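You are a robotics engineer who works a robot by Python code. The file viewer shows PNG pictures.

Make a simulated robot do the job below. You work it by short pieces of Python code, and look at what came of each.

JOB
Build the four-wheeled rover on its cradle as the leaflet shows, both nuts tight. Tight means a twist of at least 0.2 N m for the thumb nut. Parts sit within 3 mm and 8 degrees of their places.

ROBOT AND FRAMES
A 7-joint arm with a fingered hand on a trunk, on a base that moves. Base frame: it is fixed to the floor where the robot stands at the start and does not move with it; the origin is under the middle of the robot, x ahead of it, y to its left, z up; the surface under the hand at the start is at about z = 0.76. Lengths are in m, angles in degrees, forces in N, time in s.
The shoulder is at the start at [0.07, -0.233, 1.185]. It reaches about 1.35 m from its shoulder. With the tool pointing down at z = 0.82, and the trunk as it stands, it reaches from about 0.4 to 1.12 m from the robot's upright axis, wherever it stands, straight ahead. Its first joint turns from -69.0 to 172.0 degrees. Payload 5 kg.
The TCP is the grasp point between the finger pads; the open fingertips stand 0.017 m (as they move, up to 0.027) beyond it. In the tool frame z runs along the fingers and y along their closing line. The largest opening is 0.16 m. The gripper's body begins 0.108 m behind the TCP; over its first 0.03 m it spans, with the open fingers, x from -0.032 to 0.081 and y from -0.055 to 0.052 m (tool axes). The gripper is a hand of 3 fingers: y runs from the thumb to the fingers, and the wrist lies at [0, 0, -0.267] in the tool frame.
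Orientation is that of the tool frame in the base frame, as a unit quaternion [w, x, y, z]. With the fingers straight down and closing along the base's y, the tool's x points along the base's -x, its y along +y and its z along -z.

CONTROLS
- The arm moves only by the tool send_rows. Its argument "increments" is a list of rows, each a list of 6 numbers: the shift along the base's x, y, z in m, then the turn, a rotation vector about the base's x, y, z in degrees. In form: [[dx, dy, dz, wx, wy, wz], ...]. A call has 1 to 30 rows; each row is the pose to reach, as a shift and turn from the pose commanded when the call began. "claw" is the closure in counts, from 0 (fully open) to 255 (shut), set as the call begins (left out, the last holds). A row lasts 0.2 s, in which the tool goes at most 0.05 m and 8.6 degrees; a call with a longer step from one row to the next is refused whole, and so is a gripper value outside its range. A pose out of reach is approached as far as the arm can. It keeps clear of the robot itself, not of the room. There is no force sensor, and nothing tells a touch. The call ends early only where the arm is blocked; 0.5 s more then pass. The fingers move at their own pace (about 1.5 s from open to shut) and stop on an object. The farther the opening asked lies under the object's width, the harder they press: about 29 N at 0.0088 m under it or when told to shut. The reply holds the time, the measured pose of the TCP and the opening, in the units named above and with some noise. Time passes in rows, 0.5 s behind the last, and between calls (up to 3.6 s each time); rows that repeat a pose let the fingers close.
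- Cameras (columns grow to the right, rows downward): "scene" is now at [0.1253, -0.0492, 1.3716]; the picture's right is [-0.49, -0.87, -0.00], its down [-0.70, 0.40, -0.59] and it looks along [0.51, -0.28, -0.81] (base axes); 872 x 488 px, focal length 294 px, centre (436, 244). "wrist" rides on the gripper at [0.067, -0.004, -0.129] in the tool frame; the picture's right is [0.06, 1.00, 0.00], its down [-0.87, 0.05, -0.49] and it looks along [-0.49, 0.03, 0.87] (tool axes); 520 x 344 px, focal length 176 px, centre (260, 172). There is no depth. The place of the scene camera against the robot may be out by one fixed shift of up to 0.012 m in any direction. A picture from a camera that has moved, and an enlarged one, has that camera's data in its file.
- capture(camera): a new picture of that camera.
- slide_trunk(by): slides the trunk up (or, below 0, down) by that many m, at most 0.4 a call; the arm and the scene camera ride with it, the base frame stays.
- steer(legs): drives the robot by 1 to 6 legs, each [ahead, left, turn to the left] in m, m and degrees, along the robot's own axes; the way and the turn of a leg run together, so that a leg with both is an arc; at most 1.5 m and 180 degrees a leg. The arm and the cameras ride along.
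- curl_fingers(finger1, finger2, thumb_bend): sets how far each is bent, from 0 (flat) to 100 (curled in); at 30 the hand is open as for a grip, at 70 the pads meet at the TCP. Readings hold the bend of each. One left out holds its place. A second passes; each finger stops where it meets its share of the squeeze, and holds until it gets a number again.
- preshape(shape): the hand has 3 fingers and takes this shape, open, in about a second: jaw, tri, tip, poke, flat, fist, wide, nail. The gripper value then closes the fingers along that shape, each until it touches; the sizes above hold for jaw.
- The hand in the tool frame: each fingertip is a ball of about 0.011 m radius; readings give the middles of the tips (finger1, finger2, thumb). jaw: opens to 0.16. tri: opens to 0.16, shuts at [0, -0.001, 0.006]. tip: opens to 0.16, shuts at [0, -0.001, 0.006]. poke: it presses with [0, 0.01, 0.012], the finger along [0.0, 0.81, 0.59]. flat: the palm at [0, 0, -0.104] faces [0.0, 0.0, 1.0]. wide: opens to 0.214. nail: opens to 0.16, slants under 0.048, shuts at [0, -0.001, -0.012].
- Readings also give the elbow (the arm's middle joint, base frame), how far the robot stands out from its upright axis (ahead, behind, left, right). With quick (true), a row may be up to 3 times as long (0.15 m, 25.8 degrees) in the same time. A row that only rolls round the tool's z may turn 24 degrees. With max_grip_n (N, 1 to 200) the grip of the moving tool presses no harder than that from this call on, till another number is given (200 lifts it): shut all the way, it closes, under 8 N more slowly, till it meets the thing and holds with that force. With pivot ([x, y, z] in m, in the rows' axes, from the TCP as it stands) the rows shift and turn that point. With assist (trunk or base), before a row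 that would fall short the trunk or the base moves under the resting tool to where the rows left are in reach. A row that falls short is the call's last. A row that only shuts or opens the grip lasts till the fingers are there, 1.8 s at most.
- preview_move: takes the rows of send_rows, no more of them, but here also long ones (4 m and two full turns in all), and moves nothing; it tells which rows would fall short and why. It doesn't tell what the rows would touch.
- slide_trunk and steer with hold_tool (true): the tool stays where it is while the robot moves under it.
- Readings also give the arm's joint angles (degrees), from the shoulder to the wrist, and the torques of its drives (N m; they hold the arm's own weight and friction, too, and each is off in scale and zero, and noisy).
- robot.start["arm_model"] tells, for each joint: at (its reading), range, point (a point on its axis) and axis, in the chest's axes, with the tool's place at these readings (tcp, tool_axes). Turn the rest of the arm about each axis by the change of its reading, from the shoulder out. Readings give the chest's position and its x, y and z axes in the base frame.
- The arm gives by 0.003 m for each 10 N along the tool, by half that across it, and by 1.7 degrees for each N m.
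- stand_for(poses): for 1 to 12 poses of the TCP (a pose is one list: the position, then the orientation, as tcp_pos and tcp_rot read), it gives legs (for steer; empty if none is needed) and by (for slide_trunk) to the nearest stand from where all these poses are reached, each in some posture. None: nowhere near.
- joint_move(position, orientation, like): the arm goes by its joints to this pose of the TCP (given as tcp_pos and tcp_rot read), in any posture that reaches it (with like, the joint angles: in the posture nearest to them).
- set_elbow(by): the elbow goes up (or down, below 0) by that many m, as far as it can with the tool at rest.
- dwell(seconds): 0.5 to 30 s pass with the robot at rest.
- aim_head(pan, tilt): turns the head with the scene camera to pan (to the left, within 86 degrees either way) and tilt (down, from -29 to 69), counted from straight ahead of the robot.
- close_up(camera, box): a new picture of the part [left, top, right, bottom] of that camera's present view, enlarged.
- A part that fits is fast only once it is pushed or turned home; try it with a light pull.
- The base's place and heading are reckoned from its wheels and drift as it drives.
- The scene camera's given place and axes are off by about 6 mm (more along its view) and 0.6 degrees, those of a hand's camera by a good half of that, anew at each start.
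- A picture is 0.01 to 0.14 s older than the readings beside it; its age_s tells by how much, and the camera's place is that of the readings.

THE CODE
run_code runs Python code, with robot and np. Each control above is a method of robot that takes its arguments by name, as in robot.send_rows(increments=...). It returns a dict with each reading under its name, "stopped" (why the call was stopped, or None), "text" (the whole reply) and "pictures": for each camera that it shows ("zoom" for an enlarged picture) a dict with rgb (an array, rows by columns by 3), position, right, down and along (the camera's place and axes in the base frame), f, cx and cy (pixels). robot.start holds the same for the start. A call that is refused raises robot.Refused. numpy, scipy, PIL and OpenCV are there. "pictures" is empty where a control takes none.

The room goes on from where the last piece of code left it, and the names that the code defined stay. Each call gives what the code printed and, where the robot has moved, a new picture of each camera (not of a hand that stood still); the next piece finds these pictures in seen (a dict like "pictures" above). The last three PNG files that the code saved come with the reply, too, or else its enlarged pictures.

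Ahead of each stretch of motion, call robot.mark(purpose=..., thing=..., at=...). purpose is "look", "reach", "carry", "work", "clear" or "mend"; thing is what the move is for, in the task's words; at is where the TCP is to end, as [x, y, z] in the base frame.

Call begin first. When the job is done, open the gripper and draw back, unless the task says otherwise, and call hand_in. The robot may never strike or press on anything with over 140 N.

Request:
begin()

```text
The code runs in /workdir/runs/start0.
clock: 0.0
tcp_pos: [0.4659, -0.6508, 1.0805]
tcp_rot: [-0.001, 0.0, 1.0, 0.001]
finger_gap: 0.1601
shape: jaw
bend: [30.0, 30.0, 30.0]
fingertips: [[0.0148, 0.0899, 0.0069], [-0.0154, 0.0903, 0.006], [0.0003, -0.0925, 0.005]]
joint angles: [12.9, 125.5, -11.4, 118.9, -75.2, 31.5, 25.4]
joint torques: [11.62, 38.15, 12.51, -5.64, 0.07, -0.29, -0.13]
elbow: [0.0348, -0.6946, 1.5043]
trunk travel left (down, up): [-0.575, 0.365]
robot x, y, heading: [0.0049, -0.0025, -0.2]
stands out: [0.523, 0.28, 0.28, 0.799]
chest position: [-0.0, -0.0061, 1.1848]
chest axes: [[1.0, 0.0, -0.0017], [0.0, 1.0, 0.0058], [0.0017, -0.0058, 1.0]]
head pan, tilt: [-29.4, 53.9]
at 0 s; pictures: scene, wrist
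```

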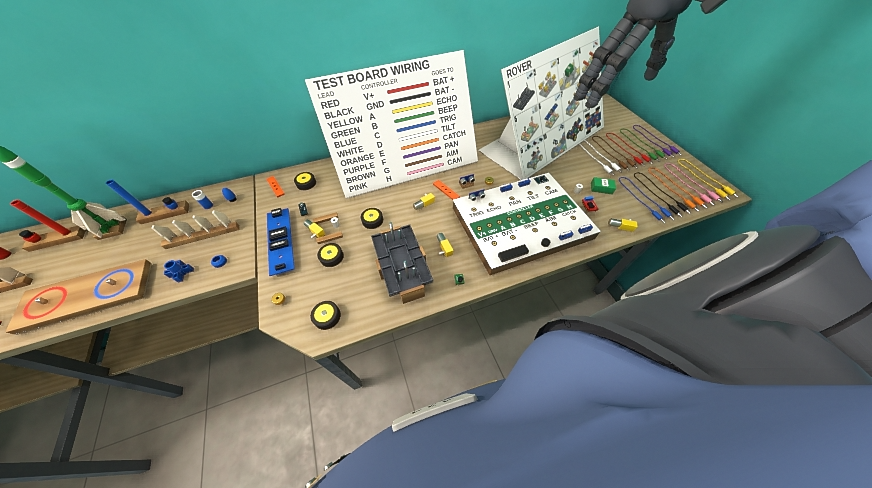

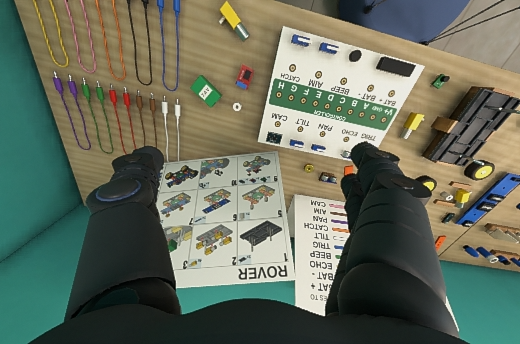

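```python
from PIL import Image
import json
print({k:v for k,v in robot.start.items() if k not in('pictures','text')})
r=robot.close_up(camera="scene", box=[490,20,630,180])
Image.fromarray(r['pictures']['zoom']['rgb']).save('a.png')
print(r['pictures']['zoom']['rgb'].shape)
r=robot.close_up(camera="wrist", box=[150,145,300,295])
Image.fromarray(r['pictures']['zoom']['rgb']).rotate(180).save('b.png')
print(r['pictures']['zoom']['rgb'].shape)
r=robot.close_up(camera="scene", box=[250,160,510,340])
Image.fromarray(r['pictures']['zoom']['rgb']).save('c.png')
```

```text
{'stopped': None, 'clock': 0.0, 'tcp_pos': [0.4659, -0.6508, 1.0805], 'tcp_rot': [-0.001, 0.0, 1.0, 0.001], 'finger_gap': 0.1601, 'shape': 'jaw', 'bend': [30.0, 30.0, 30.0], 'fingertips': [[0.0148, 0.0899, 0.0069], [-0.0154, 0.0903, 0.006], [0.0003, -0.0925, 0.005]], 'joint angles': [12.9, 125.5, -11.4, 118.9, -75.2, 31.5, 25.4], 'joint torques': [11.62, 38.15, 12.51, -5.64, 0.07, -0.29, -0.13], 'elbow': [0.0348, -0.6946, 1.5043], 'trunk travel left (down, up)': [-0.575, 0.365], 'robot x, y, heading': [0.0049, -0.0025, -0.2], 'stands out': [0.523, 0.28, 0.28, 0.799], 'chest position': [-0.0, -0.0061, 1.1848], 'chest axes': [[1.0, 0.0, -0.0017], [0.0, 1.0, 0.0058], [0.0017, -0.0058, 1.0]], 'head pan, tilt': [-29.4, 53.9], 'arm_model': {'at': [12.89, 125.53, -11.37, 118.89, -75.18, 31.48, 25.38], 'range': [[-66.0, 170.0], [-23.0, 147.0], [-147.0, 147.0], [2.0, 144.0], [-84.0, 84.0], [-115.0, 115.0], [-172.0, 172.0]], 'point': [[0.068, -0.1384, 0.0015], [0.068, -0.2263, 0.002], [0.046, -0.3629, 0.0982], [0.032, -0.6858, 0.3251], [0.4407, -0.5909, 0.2521], [0.462, -0.6362, 0.1723], [0.4621, -0.6368, 0.1173]], 'axis': [[0.0, -1.0, 0.0058], [-0.9744, -0.0013, -0.2247], [-0.1306, -0.8105, 0.5709], [0.0128, 0.5745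, 0.8184], [0.3646, -0.7648, 0.5311], [0.9034, 0.4289, -0.0026], [0.0022, -0.0106, -0.9999]], 'slides': [False, False, False, False, False, False, False], 'tcp': [0.4626, -0.6391, -0.0945], 'tool_axes': [[-1.0, -0.0002, -0.0022], [-0.0002, 0.9999, -0.0106], [0.0022, -0.0106, -0.9999]]}}
(488, 872, 3)
(344, 520, 3)
at 0 s; pictures: a.png, b.png, c.png
```

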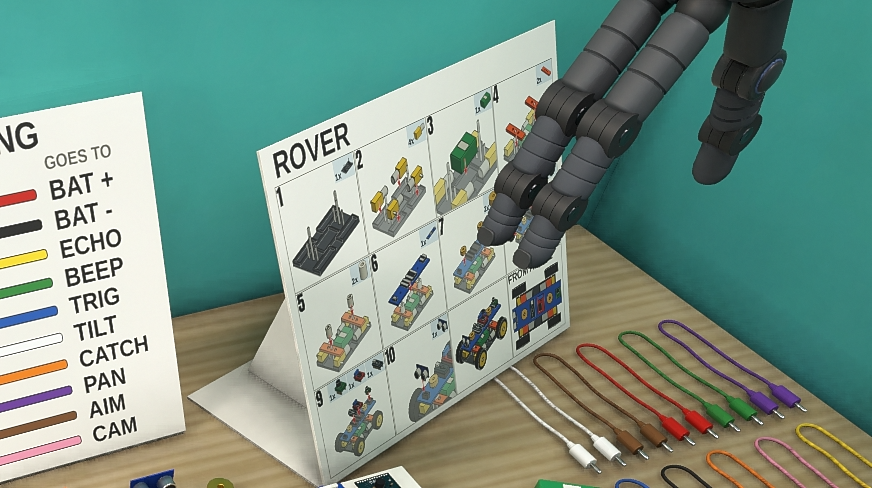

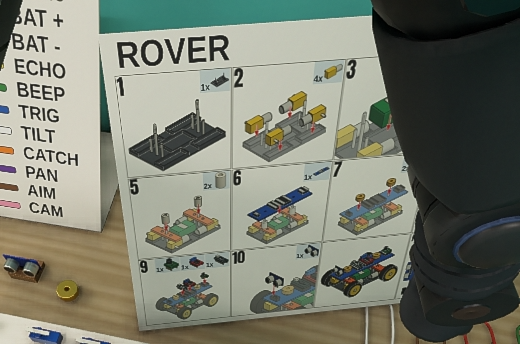

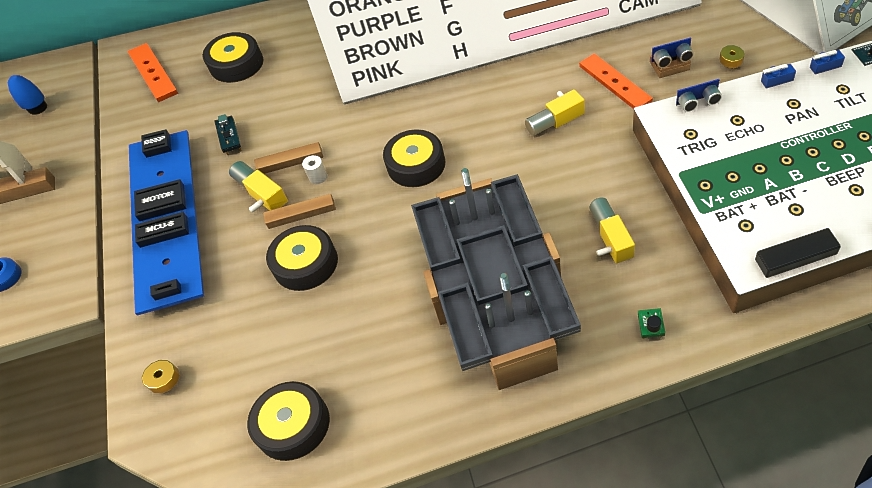

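```python
def zoom(cam, box, name=None, rot=0, up=1):
    r=robot.close_up(camera=cam, box=[int(b) for b in box])
    p=r['pictures']['zoom']
    if name:
        im=Image.fromarray(p['rgb'])
        if rot: im=im.rotate(rot,expand=True)
        if up!=1: im=im.resize((int(im.width*up),int(im.height*up)),Image.LANCZOS)
        im.save(name)
    return p
p=zoom('wrist',[205,210,292,268],'a.png',180,2)
print({k:v for k,v in p.items() if k!='rgb'})
p=zoom('wrist',[200,178,287,236],'b.png',180,2)
p=zoom('wrist',[195,148,282,206],'c.png',180,2)
```

```text
{'position': array([ 0.3999, -0.6557,  1.21  ]), 'right': array([-6.26e-02,  9.98e-01,  9.00e-04]), 'down': array([0.8703, 0.0542, 0.4896]), 'along': array([ 0.4886,  0.0315, -0.872 ]), 'f': 1046.4, 'cx': 328.2, 'cy': -225.4, 'age_s': 0.107}
at 0 s; pictures: a.png, b.png, c.png
```

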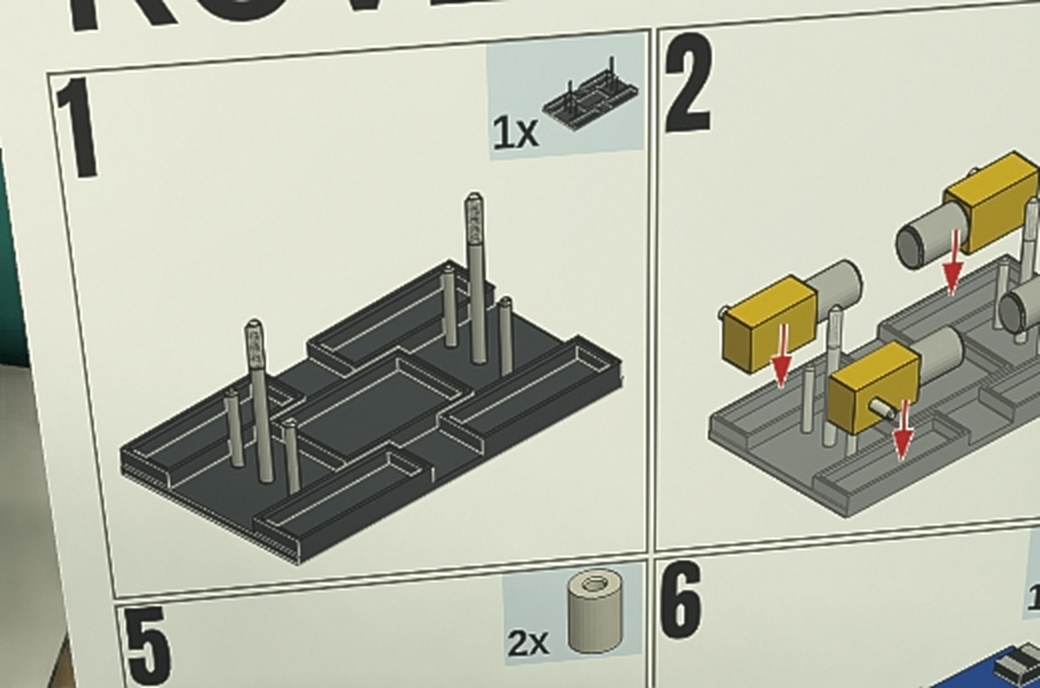

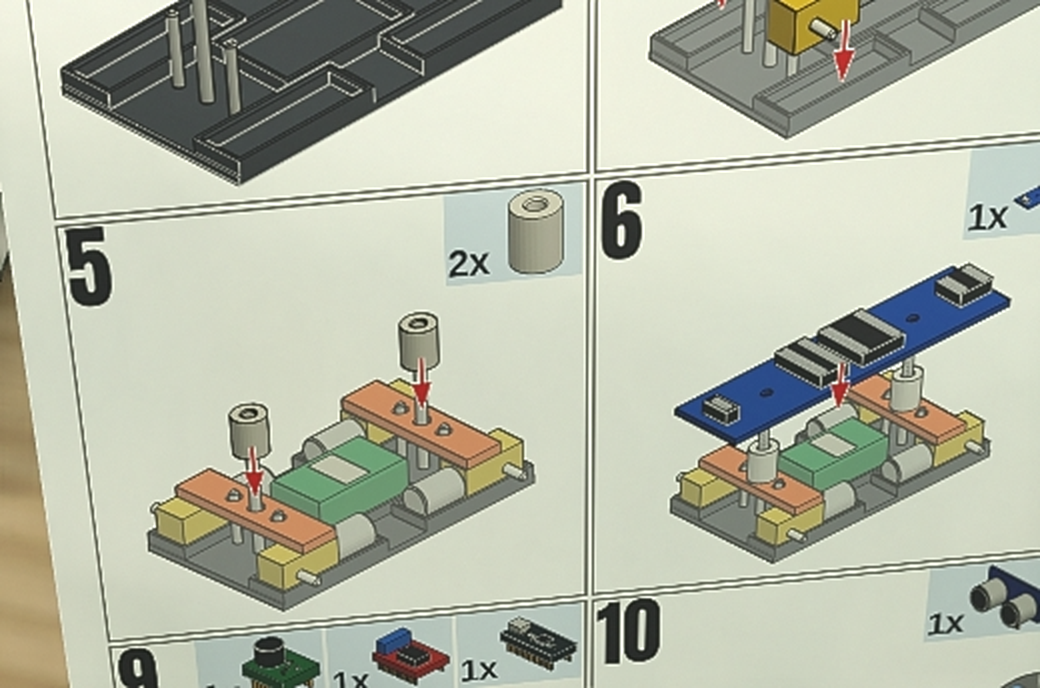

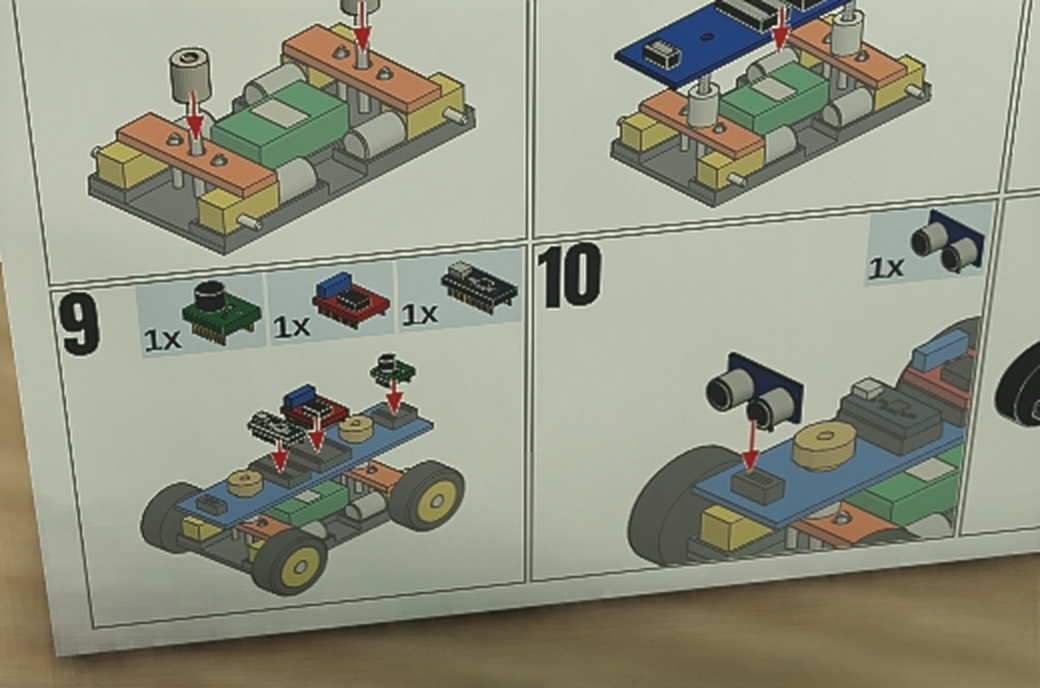

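```python
p=zoom('wrist',[160,208,247,266],'a.png',180,2)
p=zoom('wrist',[155,178,242,236],'b.png',180,2)
p=zoom('wrist',[150,146,237,204],'c.png',180,2)
```

```text
at 0 s; pictures: a.png, b.png, c.png
```

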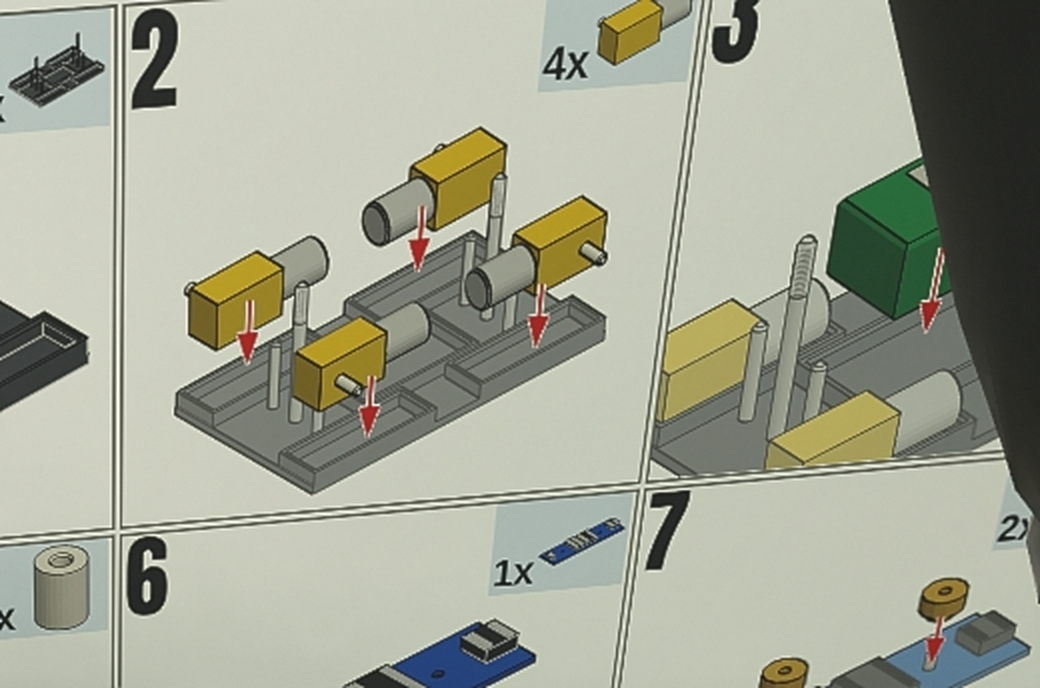

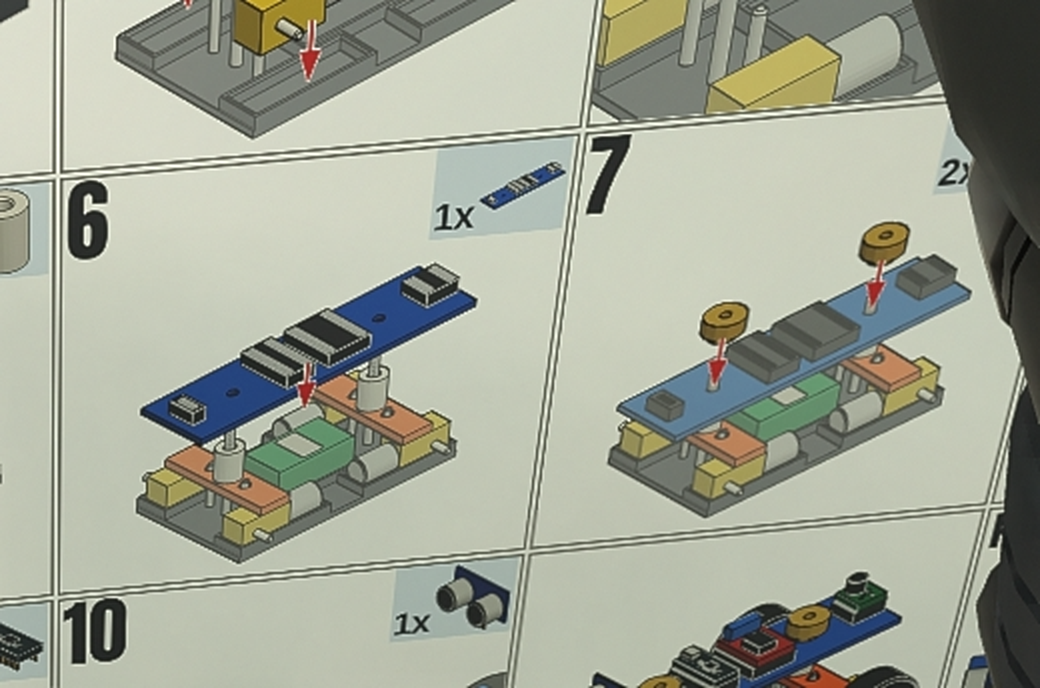

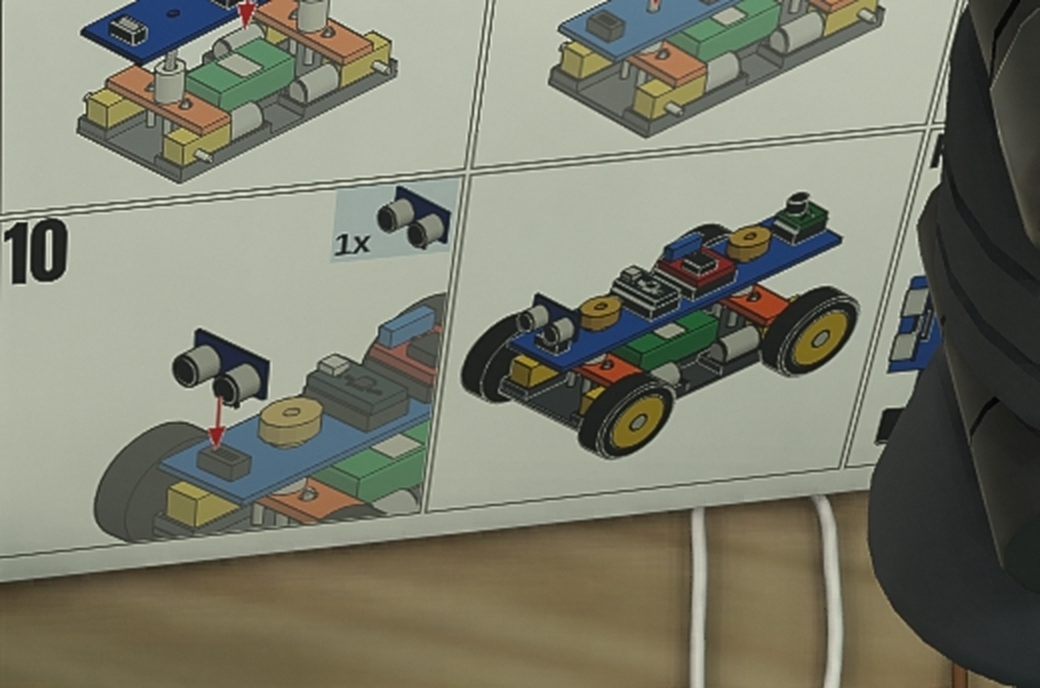

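```python
p=zoom('scene',[490,35,635,116],'a.png',0,1.5)
p=zoom('scene',[490,95,635,176],'b.png',0,1.5)
p=zoom('scene',[545,140,690,240],'c.png',0,1.5)
```

```text
at 0 s; pictures: a.png, b.png, c.png
```

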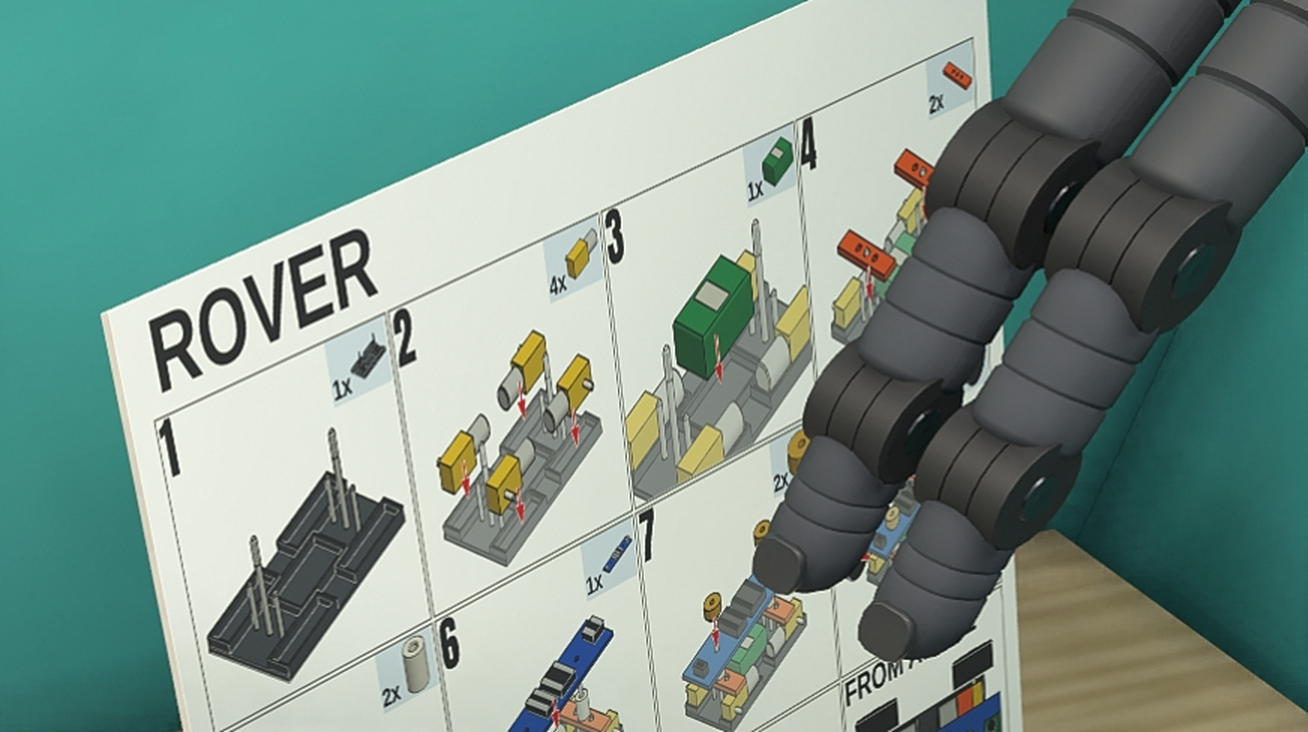

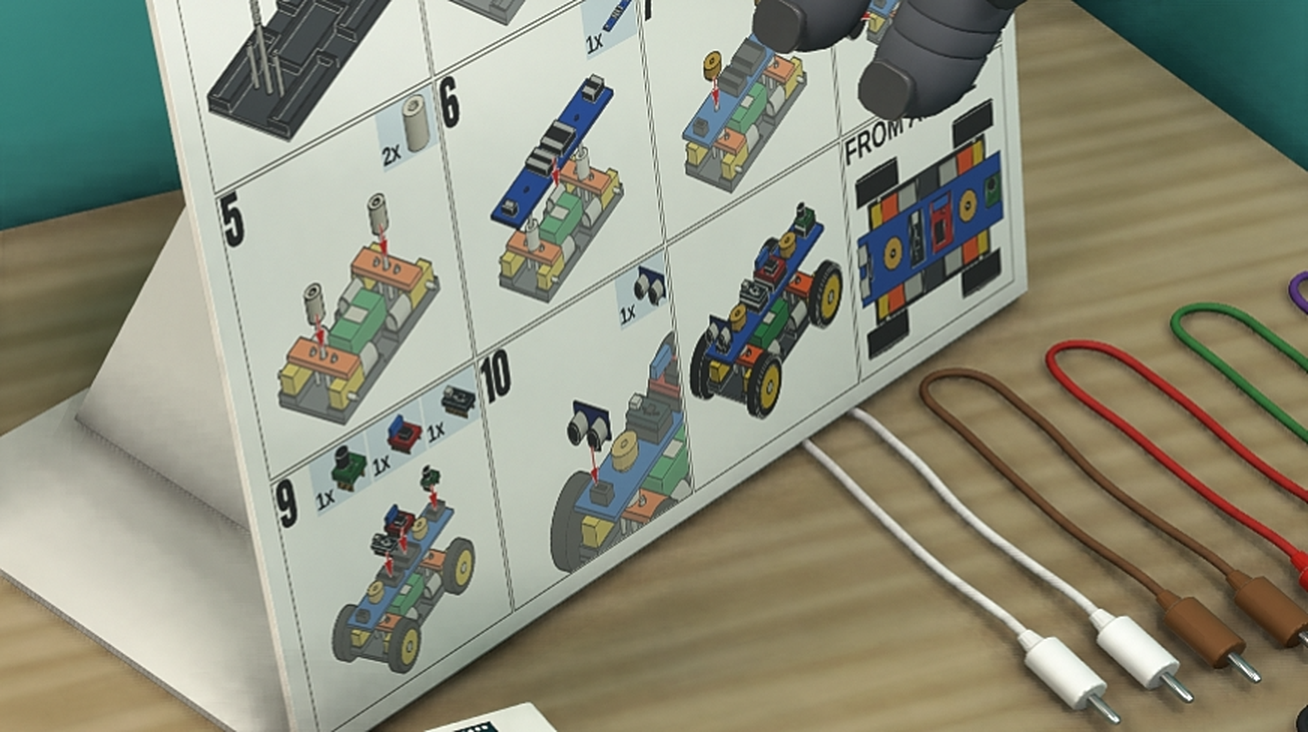

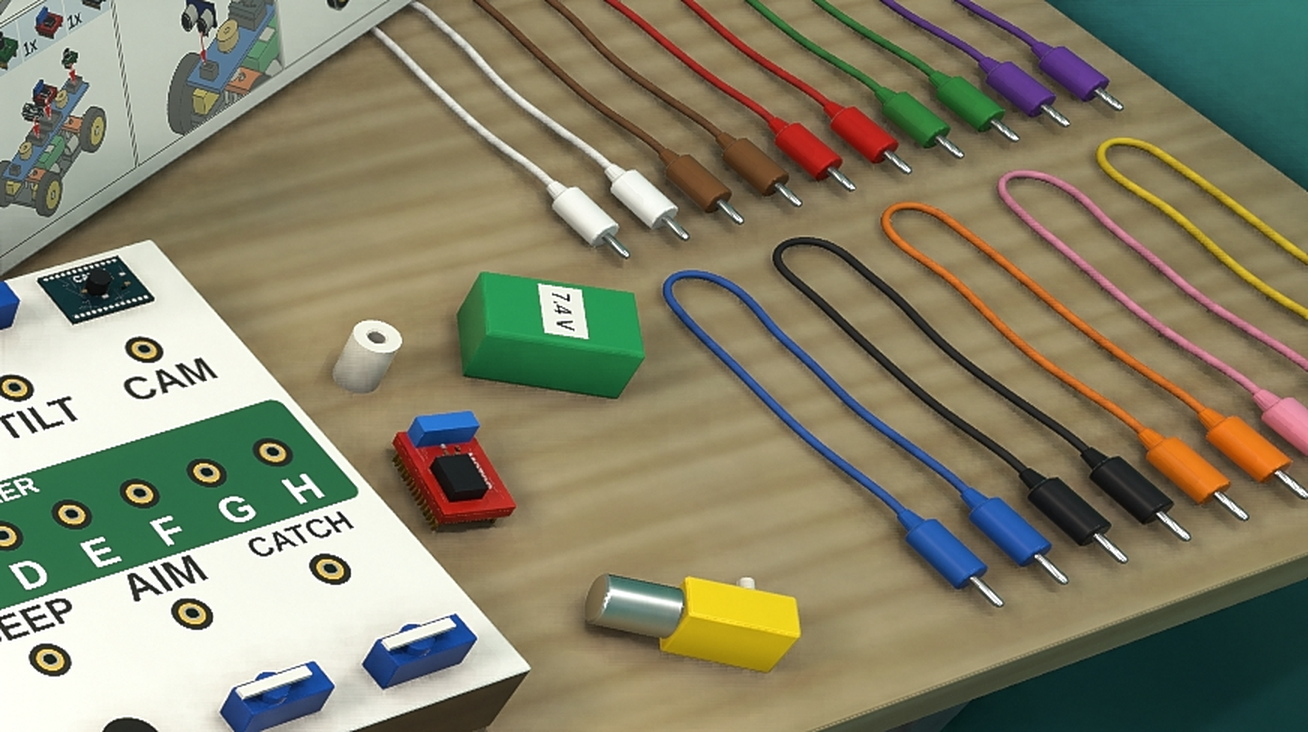

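```python
import time
S0=robot.start['pictures']['scene']; print({k:v for k,v in S0.items() if k!='rgb'})
Z1=zoom('scene',[335,212,480,308],'a.png',0,1.5)
Z2=zoom('scene',[245,195,390,286],'b.png',0,1.5)
Z3=zoom('scene',[395,155,540,236],'c.png',0,1.5)
```

```text
{'position': array([ 0.1253, -0.0492,  1.3716]), 'right': array([-0.4912, -0.871 , -0.0042]), 'down': array([-0.7046,  0.4002, -0.586 ]), 'along': array([ 0.5121, -0.2848, -0.8103]), 'f': 294.2, 'cx': 436.0, 'cy': 244.0, 'age_s': 0.117}
at 0 s; pictures: a.png, b.png, c.png
```

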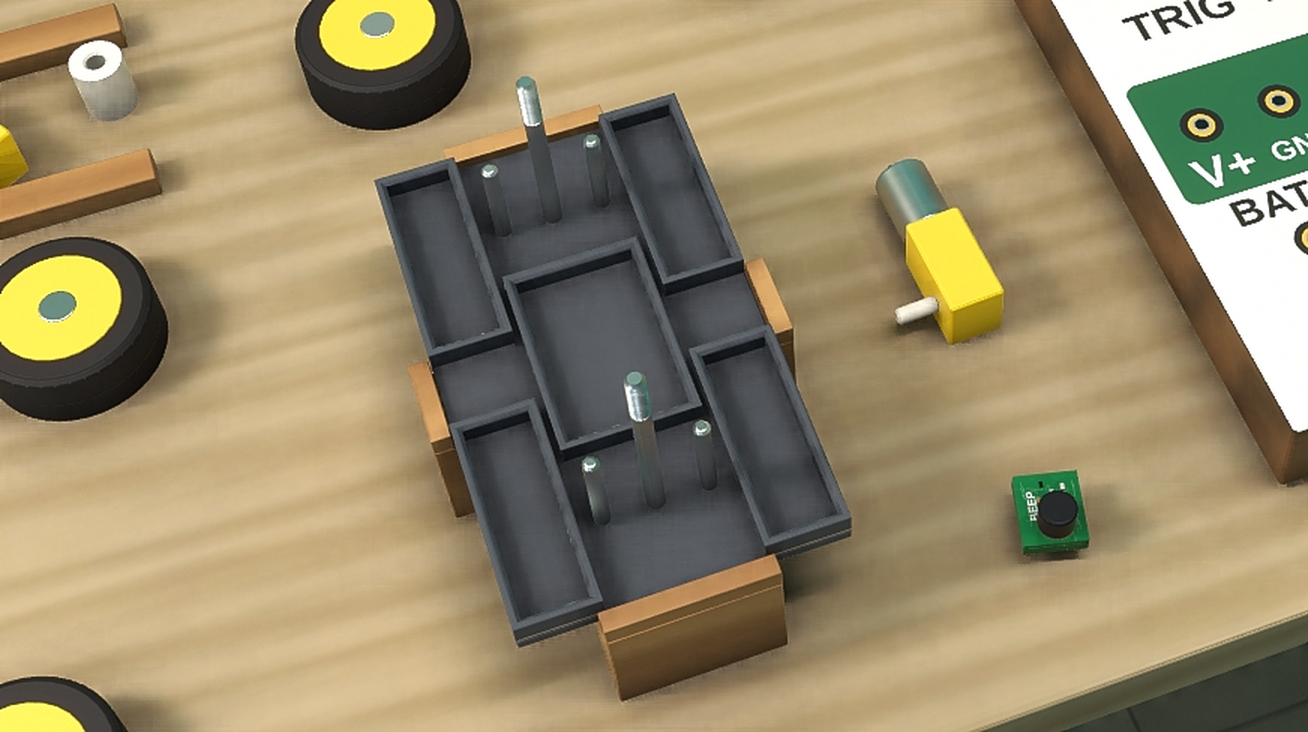

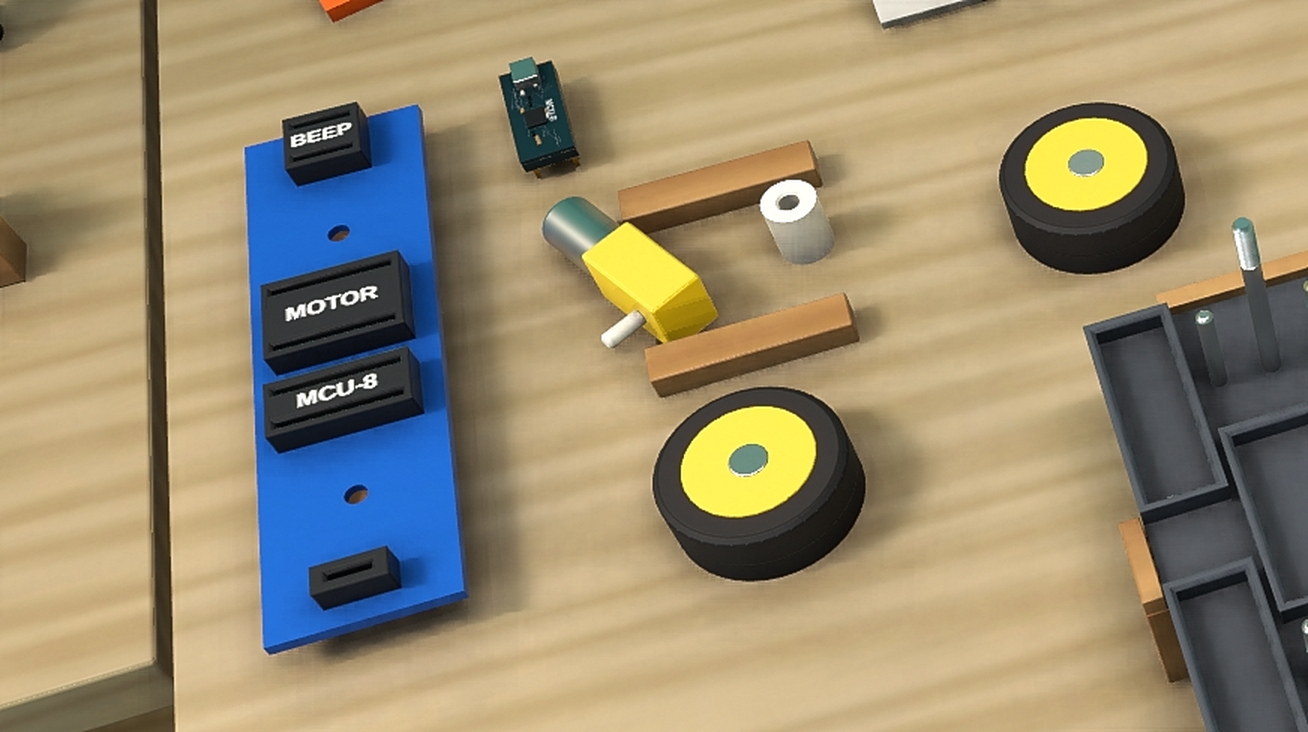

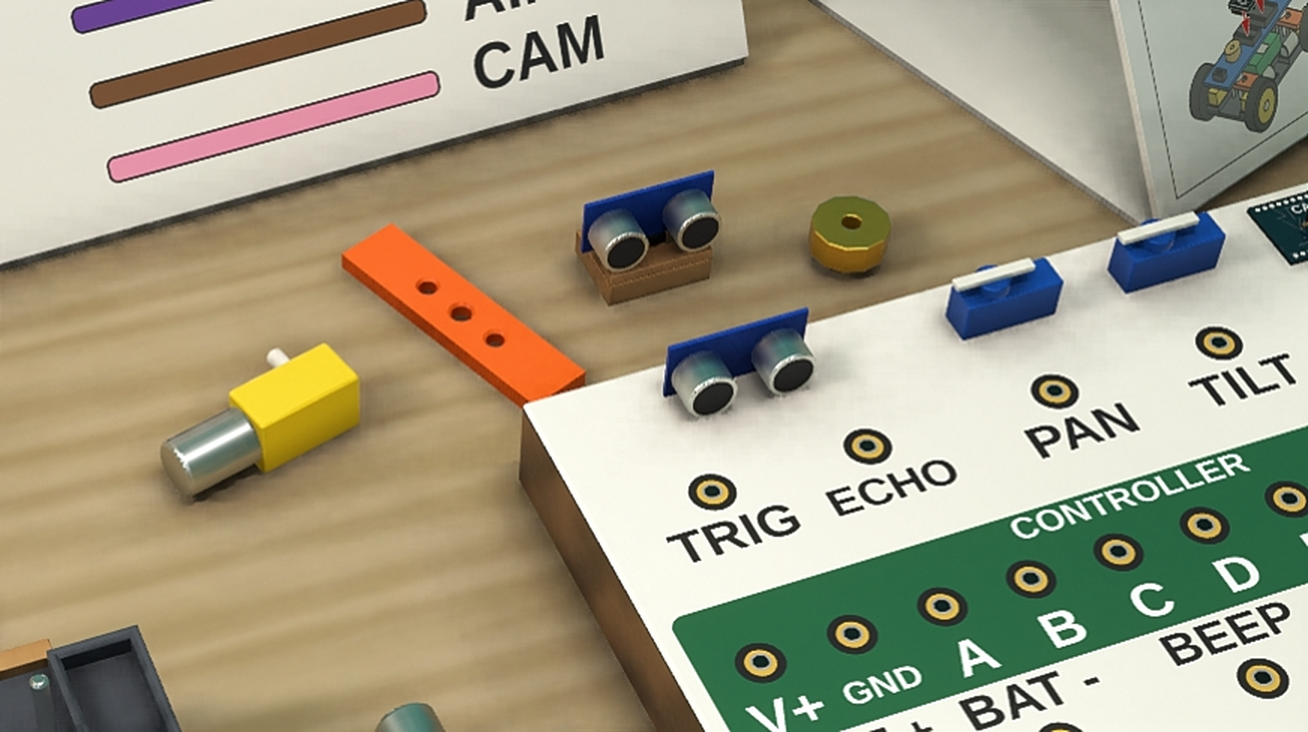

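```python
import cv2
from PIL import ImageDraw
from scipy.spatial.transform import Rotation as Rot
def ray(p,u,v):
    d=np.array(p['along'])+np.array(p['right'])*(u-p['cx'])/p['f']+np.array(p['down'])*(v-p['cy'])/p['f']
    return np.array(p['position'],float), d/np.linalg.norm(d)
def onz(p,u,v,z):
    o,d=ray(p,u,v); return o+d*(z-o[2])/d[2]
def proj(p,X):
    X=np.asarray(X,float)-np.array(p['position'])
    w=X@np.array(p['along'])
    return np.stack([p['cx']+p['f']*(X@np.array(p['right']))/w, p['cy']+p['f']*(X@np.array(p['down']))/w],-1)
def ortho(ps,xr,yr,z,res=0.0005,name=None,grid=0.05):
    # top view: x up, y left
    if isinstance(ps,dict): ps=[ps]
    xs=np.arange(xr[1],xr[0],-res); ys=np.arange(yr[1],yr[0],-res)
    X,Y=np.meshgrid(xs,ys,indexing='ij')
    P=np.stack([X,Y,np.full_like(X,z)],-1)
    out=np.zeros(X.shape+(3,),np.uint8)
    for p in ps:
        uv=proj(p,P).astype(np.float32)-0.5
        h,w=p['rgb'].shape[:2]
        m=(uv[...,0]>=0)&(uv[...,0]<=w-1)&(uv[...,1]>=0)&(uv[...,1]<=h-1)&((P-np.array(p['position']))@np.array(p['along'])>0)
        im=cv2.remap(np.ascontiguousarray(p['rgb']),uv[...,0],uv[...,1],cv2.INTER_CUBIC)
        out[m]=im[m]
    im=Image.fromarray(out)
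    if grid:
        d=ImageDraw.Draw(im,'RGBA')
        for x in np.arange(np.ceil(xr[0]/grid)*grid,xr[1],grid):
            r=(xr[1]-x)/res; d.line([(0,r),(im.width,r)],fill=(255,255,255,70)); d.text((2,r+1),'%.3f'%x,fill=(255,0,255,255))
        for y in np.arange(np.ceil(yr[0]/grid)*grid,yr[1],grid):
            c=(yr[1]-y)/res; d.line([(c,0),(c,im.height)],fill=(255,255,255,70)); d.text((c+2,2),'%.3f'%y,fill=(255,0,255,255))
    if name: im.save(name)
    return im
tiles=[S0]
for x0 in range(240,720,130):
    for y0 in range(150,360,72):
        tiles.append(zoom('scene',[x0,y0,x0+145,y0+81]))
T0=tiles
ortho(tiles,[0.3,0.9],[-0.95,0.15],0.76,0.0007,'a.png')
Z4=zoom('scene',[245,155,390,236],'b.png',0,1.5)
Z5=zoom('scene',[245,270,390,351],'c.png',0,1.5)
```

```text
at 0 s; pictures: a.png, b.png, c.png
```

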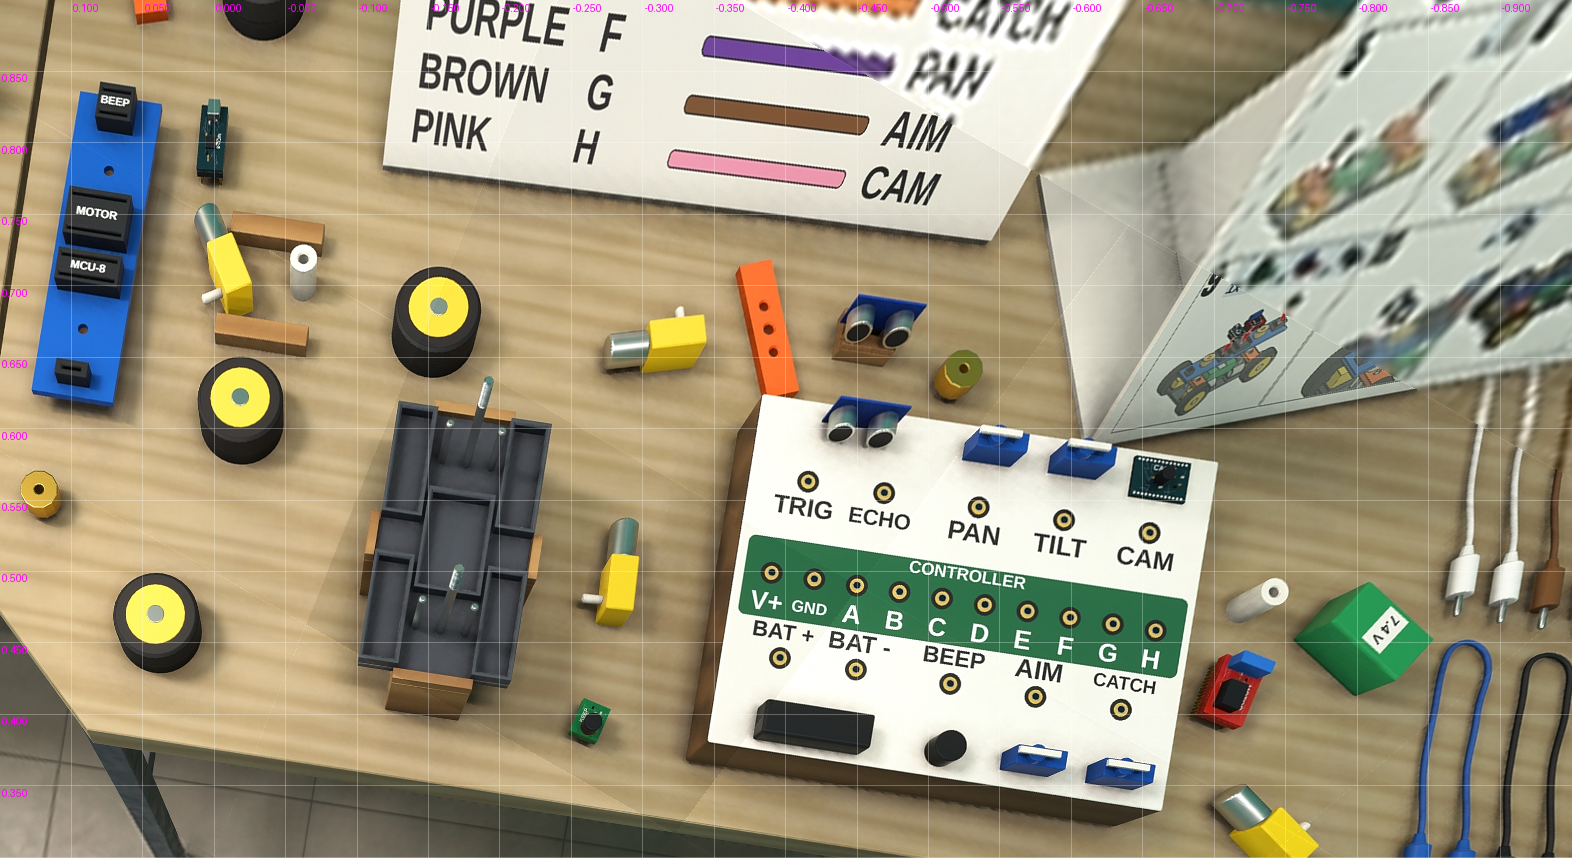

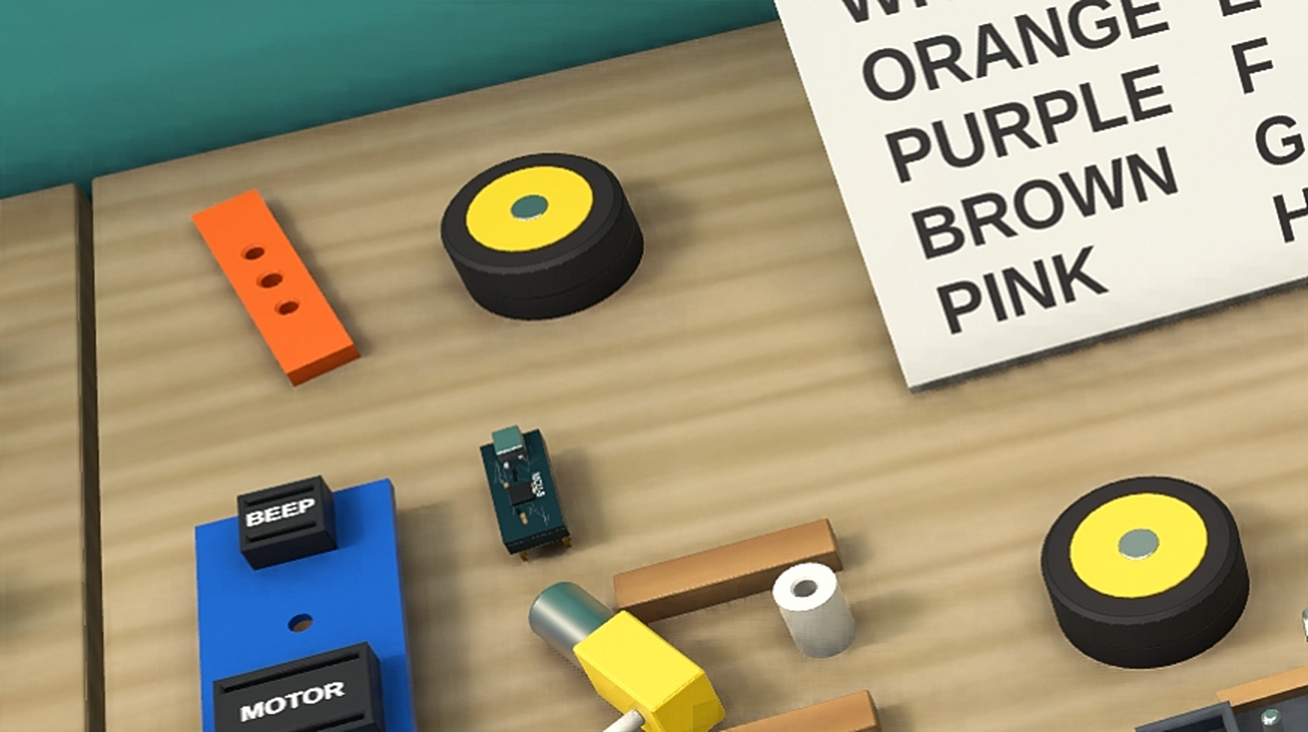

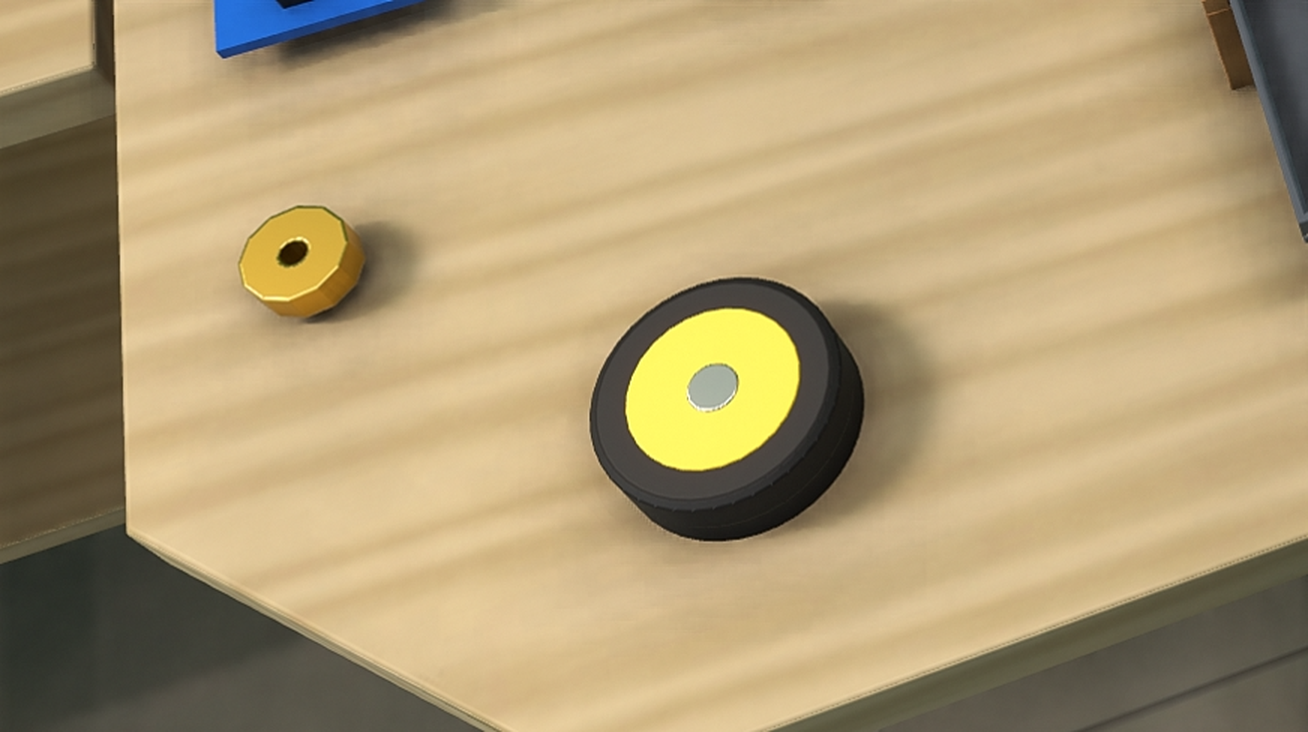

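```python
AM=robot.start['arm_model']
q0=np.array(AM['at']); PT=np.array(AM['point']); AX=np.array(AM['axis']); AX/=np.linalg.norm(AX,axis=1)[:,None]
RNG=np.array(AM['range'])
def orthon(M):
    u,s,vt=np.linalg.svd(M); return u@vt
Rt0=orthon(np.array(AM['tool_axes']).T); pt0=np.array(AM['tcp'])
CH_p=np.array(robot.start['chest position']); CH_R=orthon(np.array(robot.start['chest axes']).T)
def fk(q,all=False,chp=None):
    chp=CH_p if chp is None else chp
    R=np.eye(3); t=np.zeros(3); pts=[]
    for i in range(7):
        pts.append(CH_R@(R@PT[i]+t)+chp)
        Ri=Rot.from_rotvec(AX[i]*np.radians(q[i]-q0[i])).as_matrix()
        t=t+R@(PT[i]-Ri@PT[i]); R=R@Ri
    p=CH_R@(R@pt0+t)+chp; Rw=CH_R@R@Rt0
    return (p,Rw,np.array(pts)) if all else (p,Rw)
print(fk(q0,True))
def q2R(q): return Rot.from_quat([q[1],q[2],q[3],q[0]]).as_matrix()
def R2q(R):
    q=Rot.from_matrix(R).as_quat(); return [float(q[3]),float(q[0]),float(q[1]),float(q[2])]
np.set_printoptions(precision=4,suppress=True,linewidth=160)
p=zoom('scene',[560,0,705,115],'a.png',0,1.5)
p=zoom('scene',[290,203,355,250],'b.png',0,1.5)
p=zoom('wrist',[330,130,450,215],'c.png',0,2)
```

```text
(array([ 0.46243553, -0.64463888,  1.08580861]), array([[-9.99999854e-01, -2.01428482e-04,  5.01116331e-04],
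       [-2.03831783e-04,  9.99988457e-01, -4.80047530e-03],
       [-5.00143594e-04, -4.80057675e-03, -9.99988352e-01]]), array([[ 0.06800177, -0.14450604,  1.18538167],
       [ 0.06800219, -0.23240746,  1.18537185],
       [ 0.04616508, -0.36956322,  1.28081523],
       [ 0.03254923, -0.69377385,  1.5058621 ],
       [ 0.44112501, -0.59845004,  1.43271906],
       [ 0.4622891 , -0.64328634,  1.35262157],
       [ 0.4622956 , -0.64356734,  1.29761893]]))
at 0 s; pictures: a.png, b.png, c.png
```

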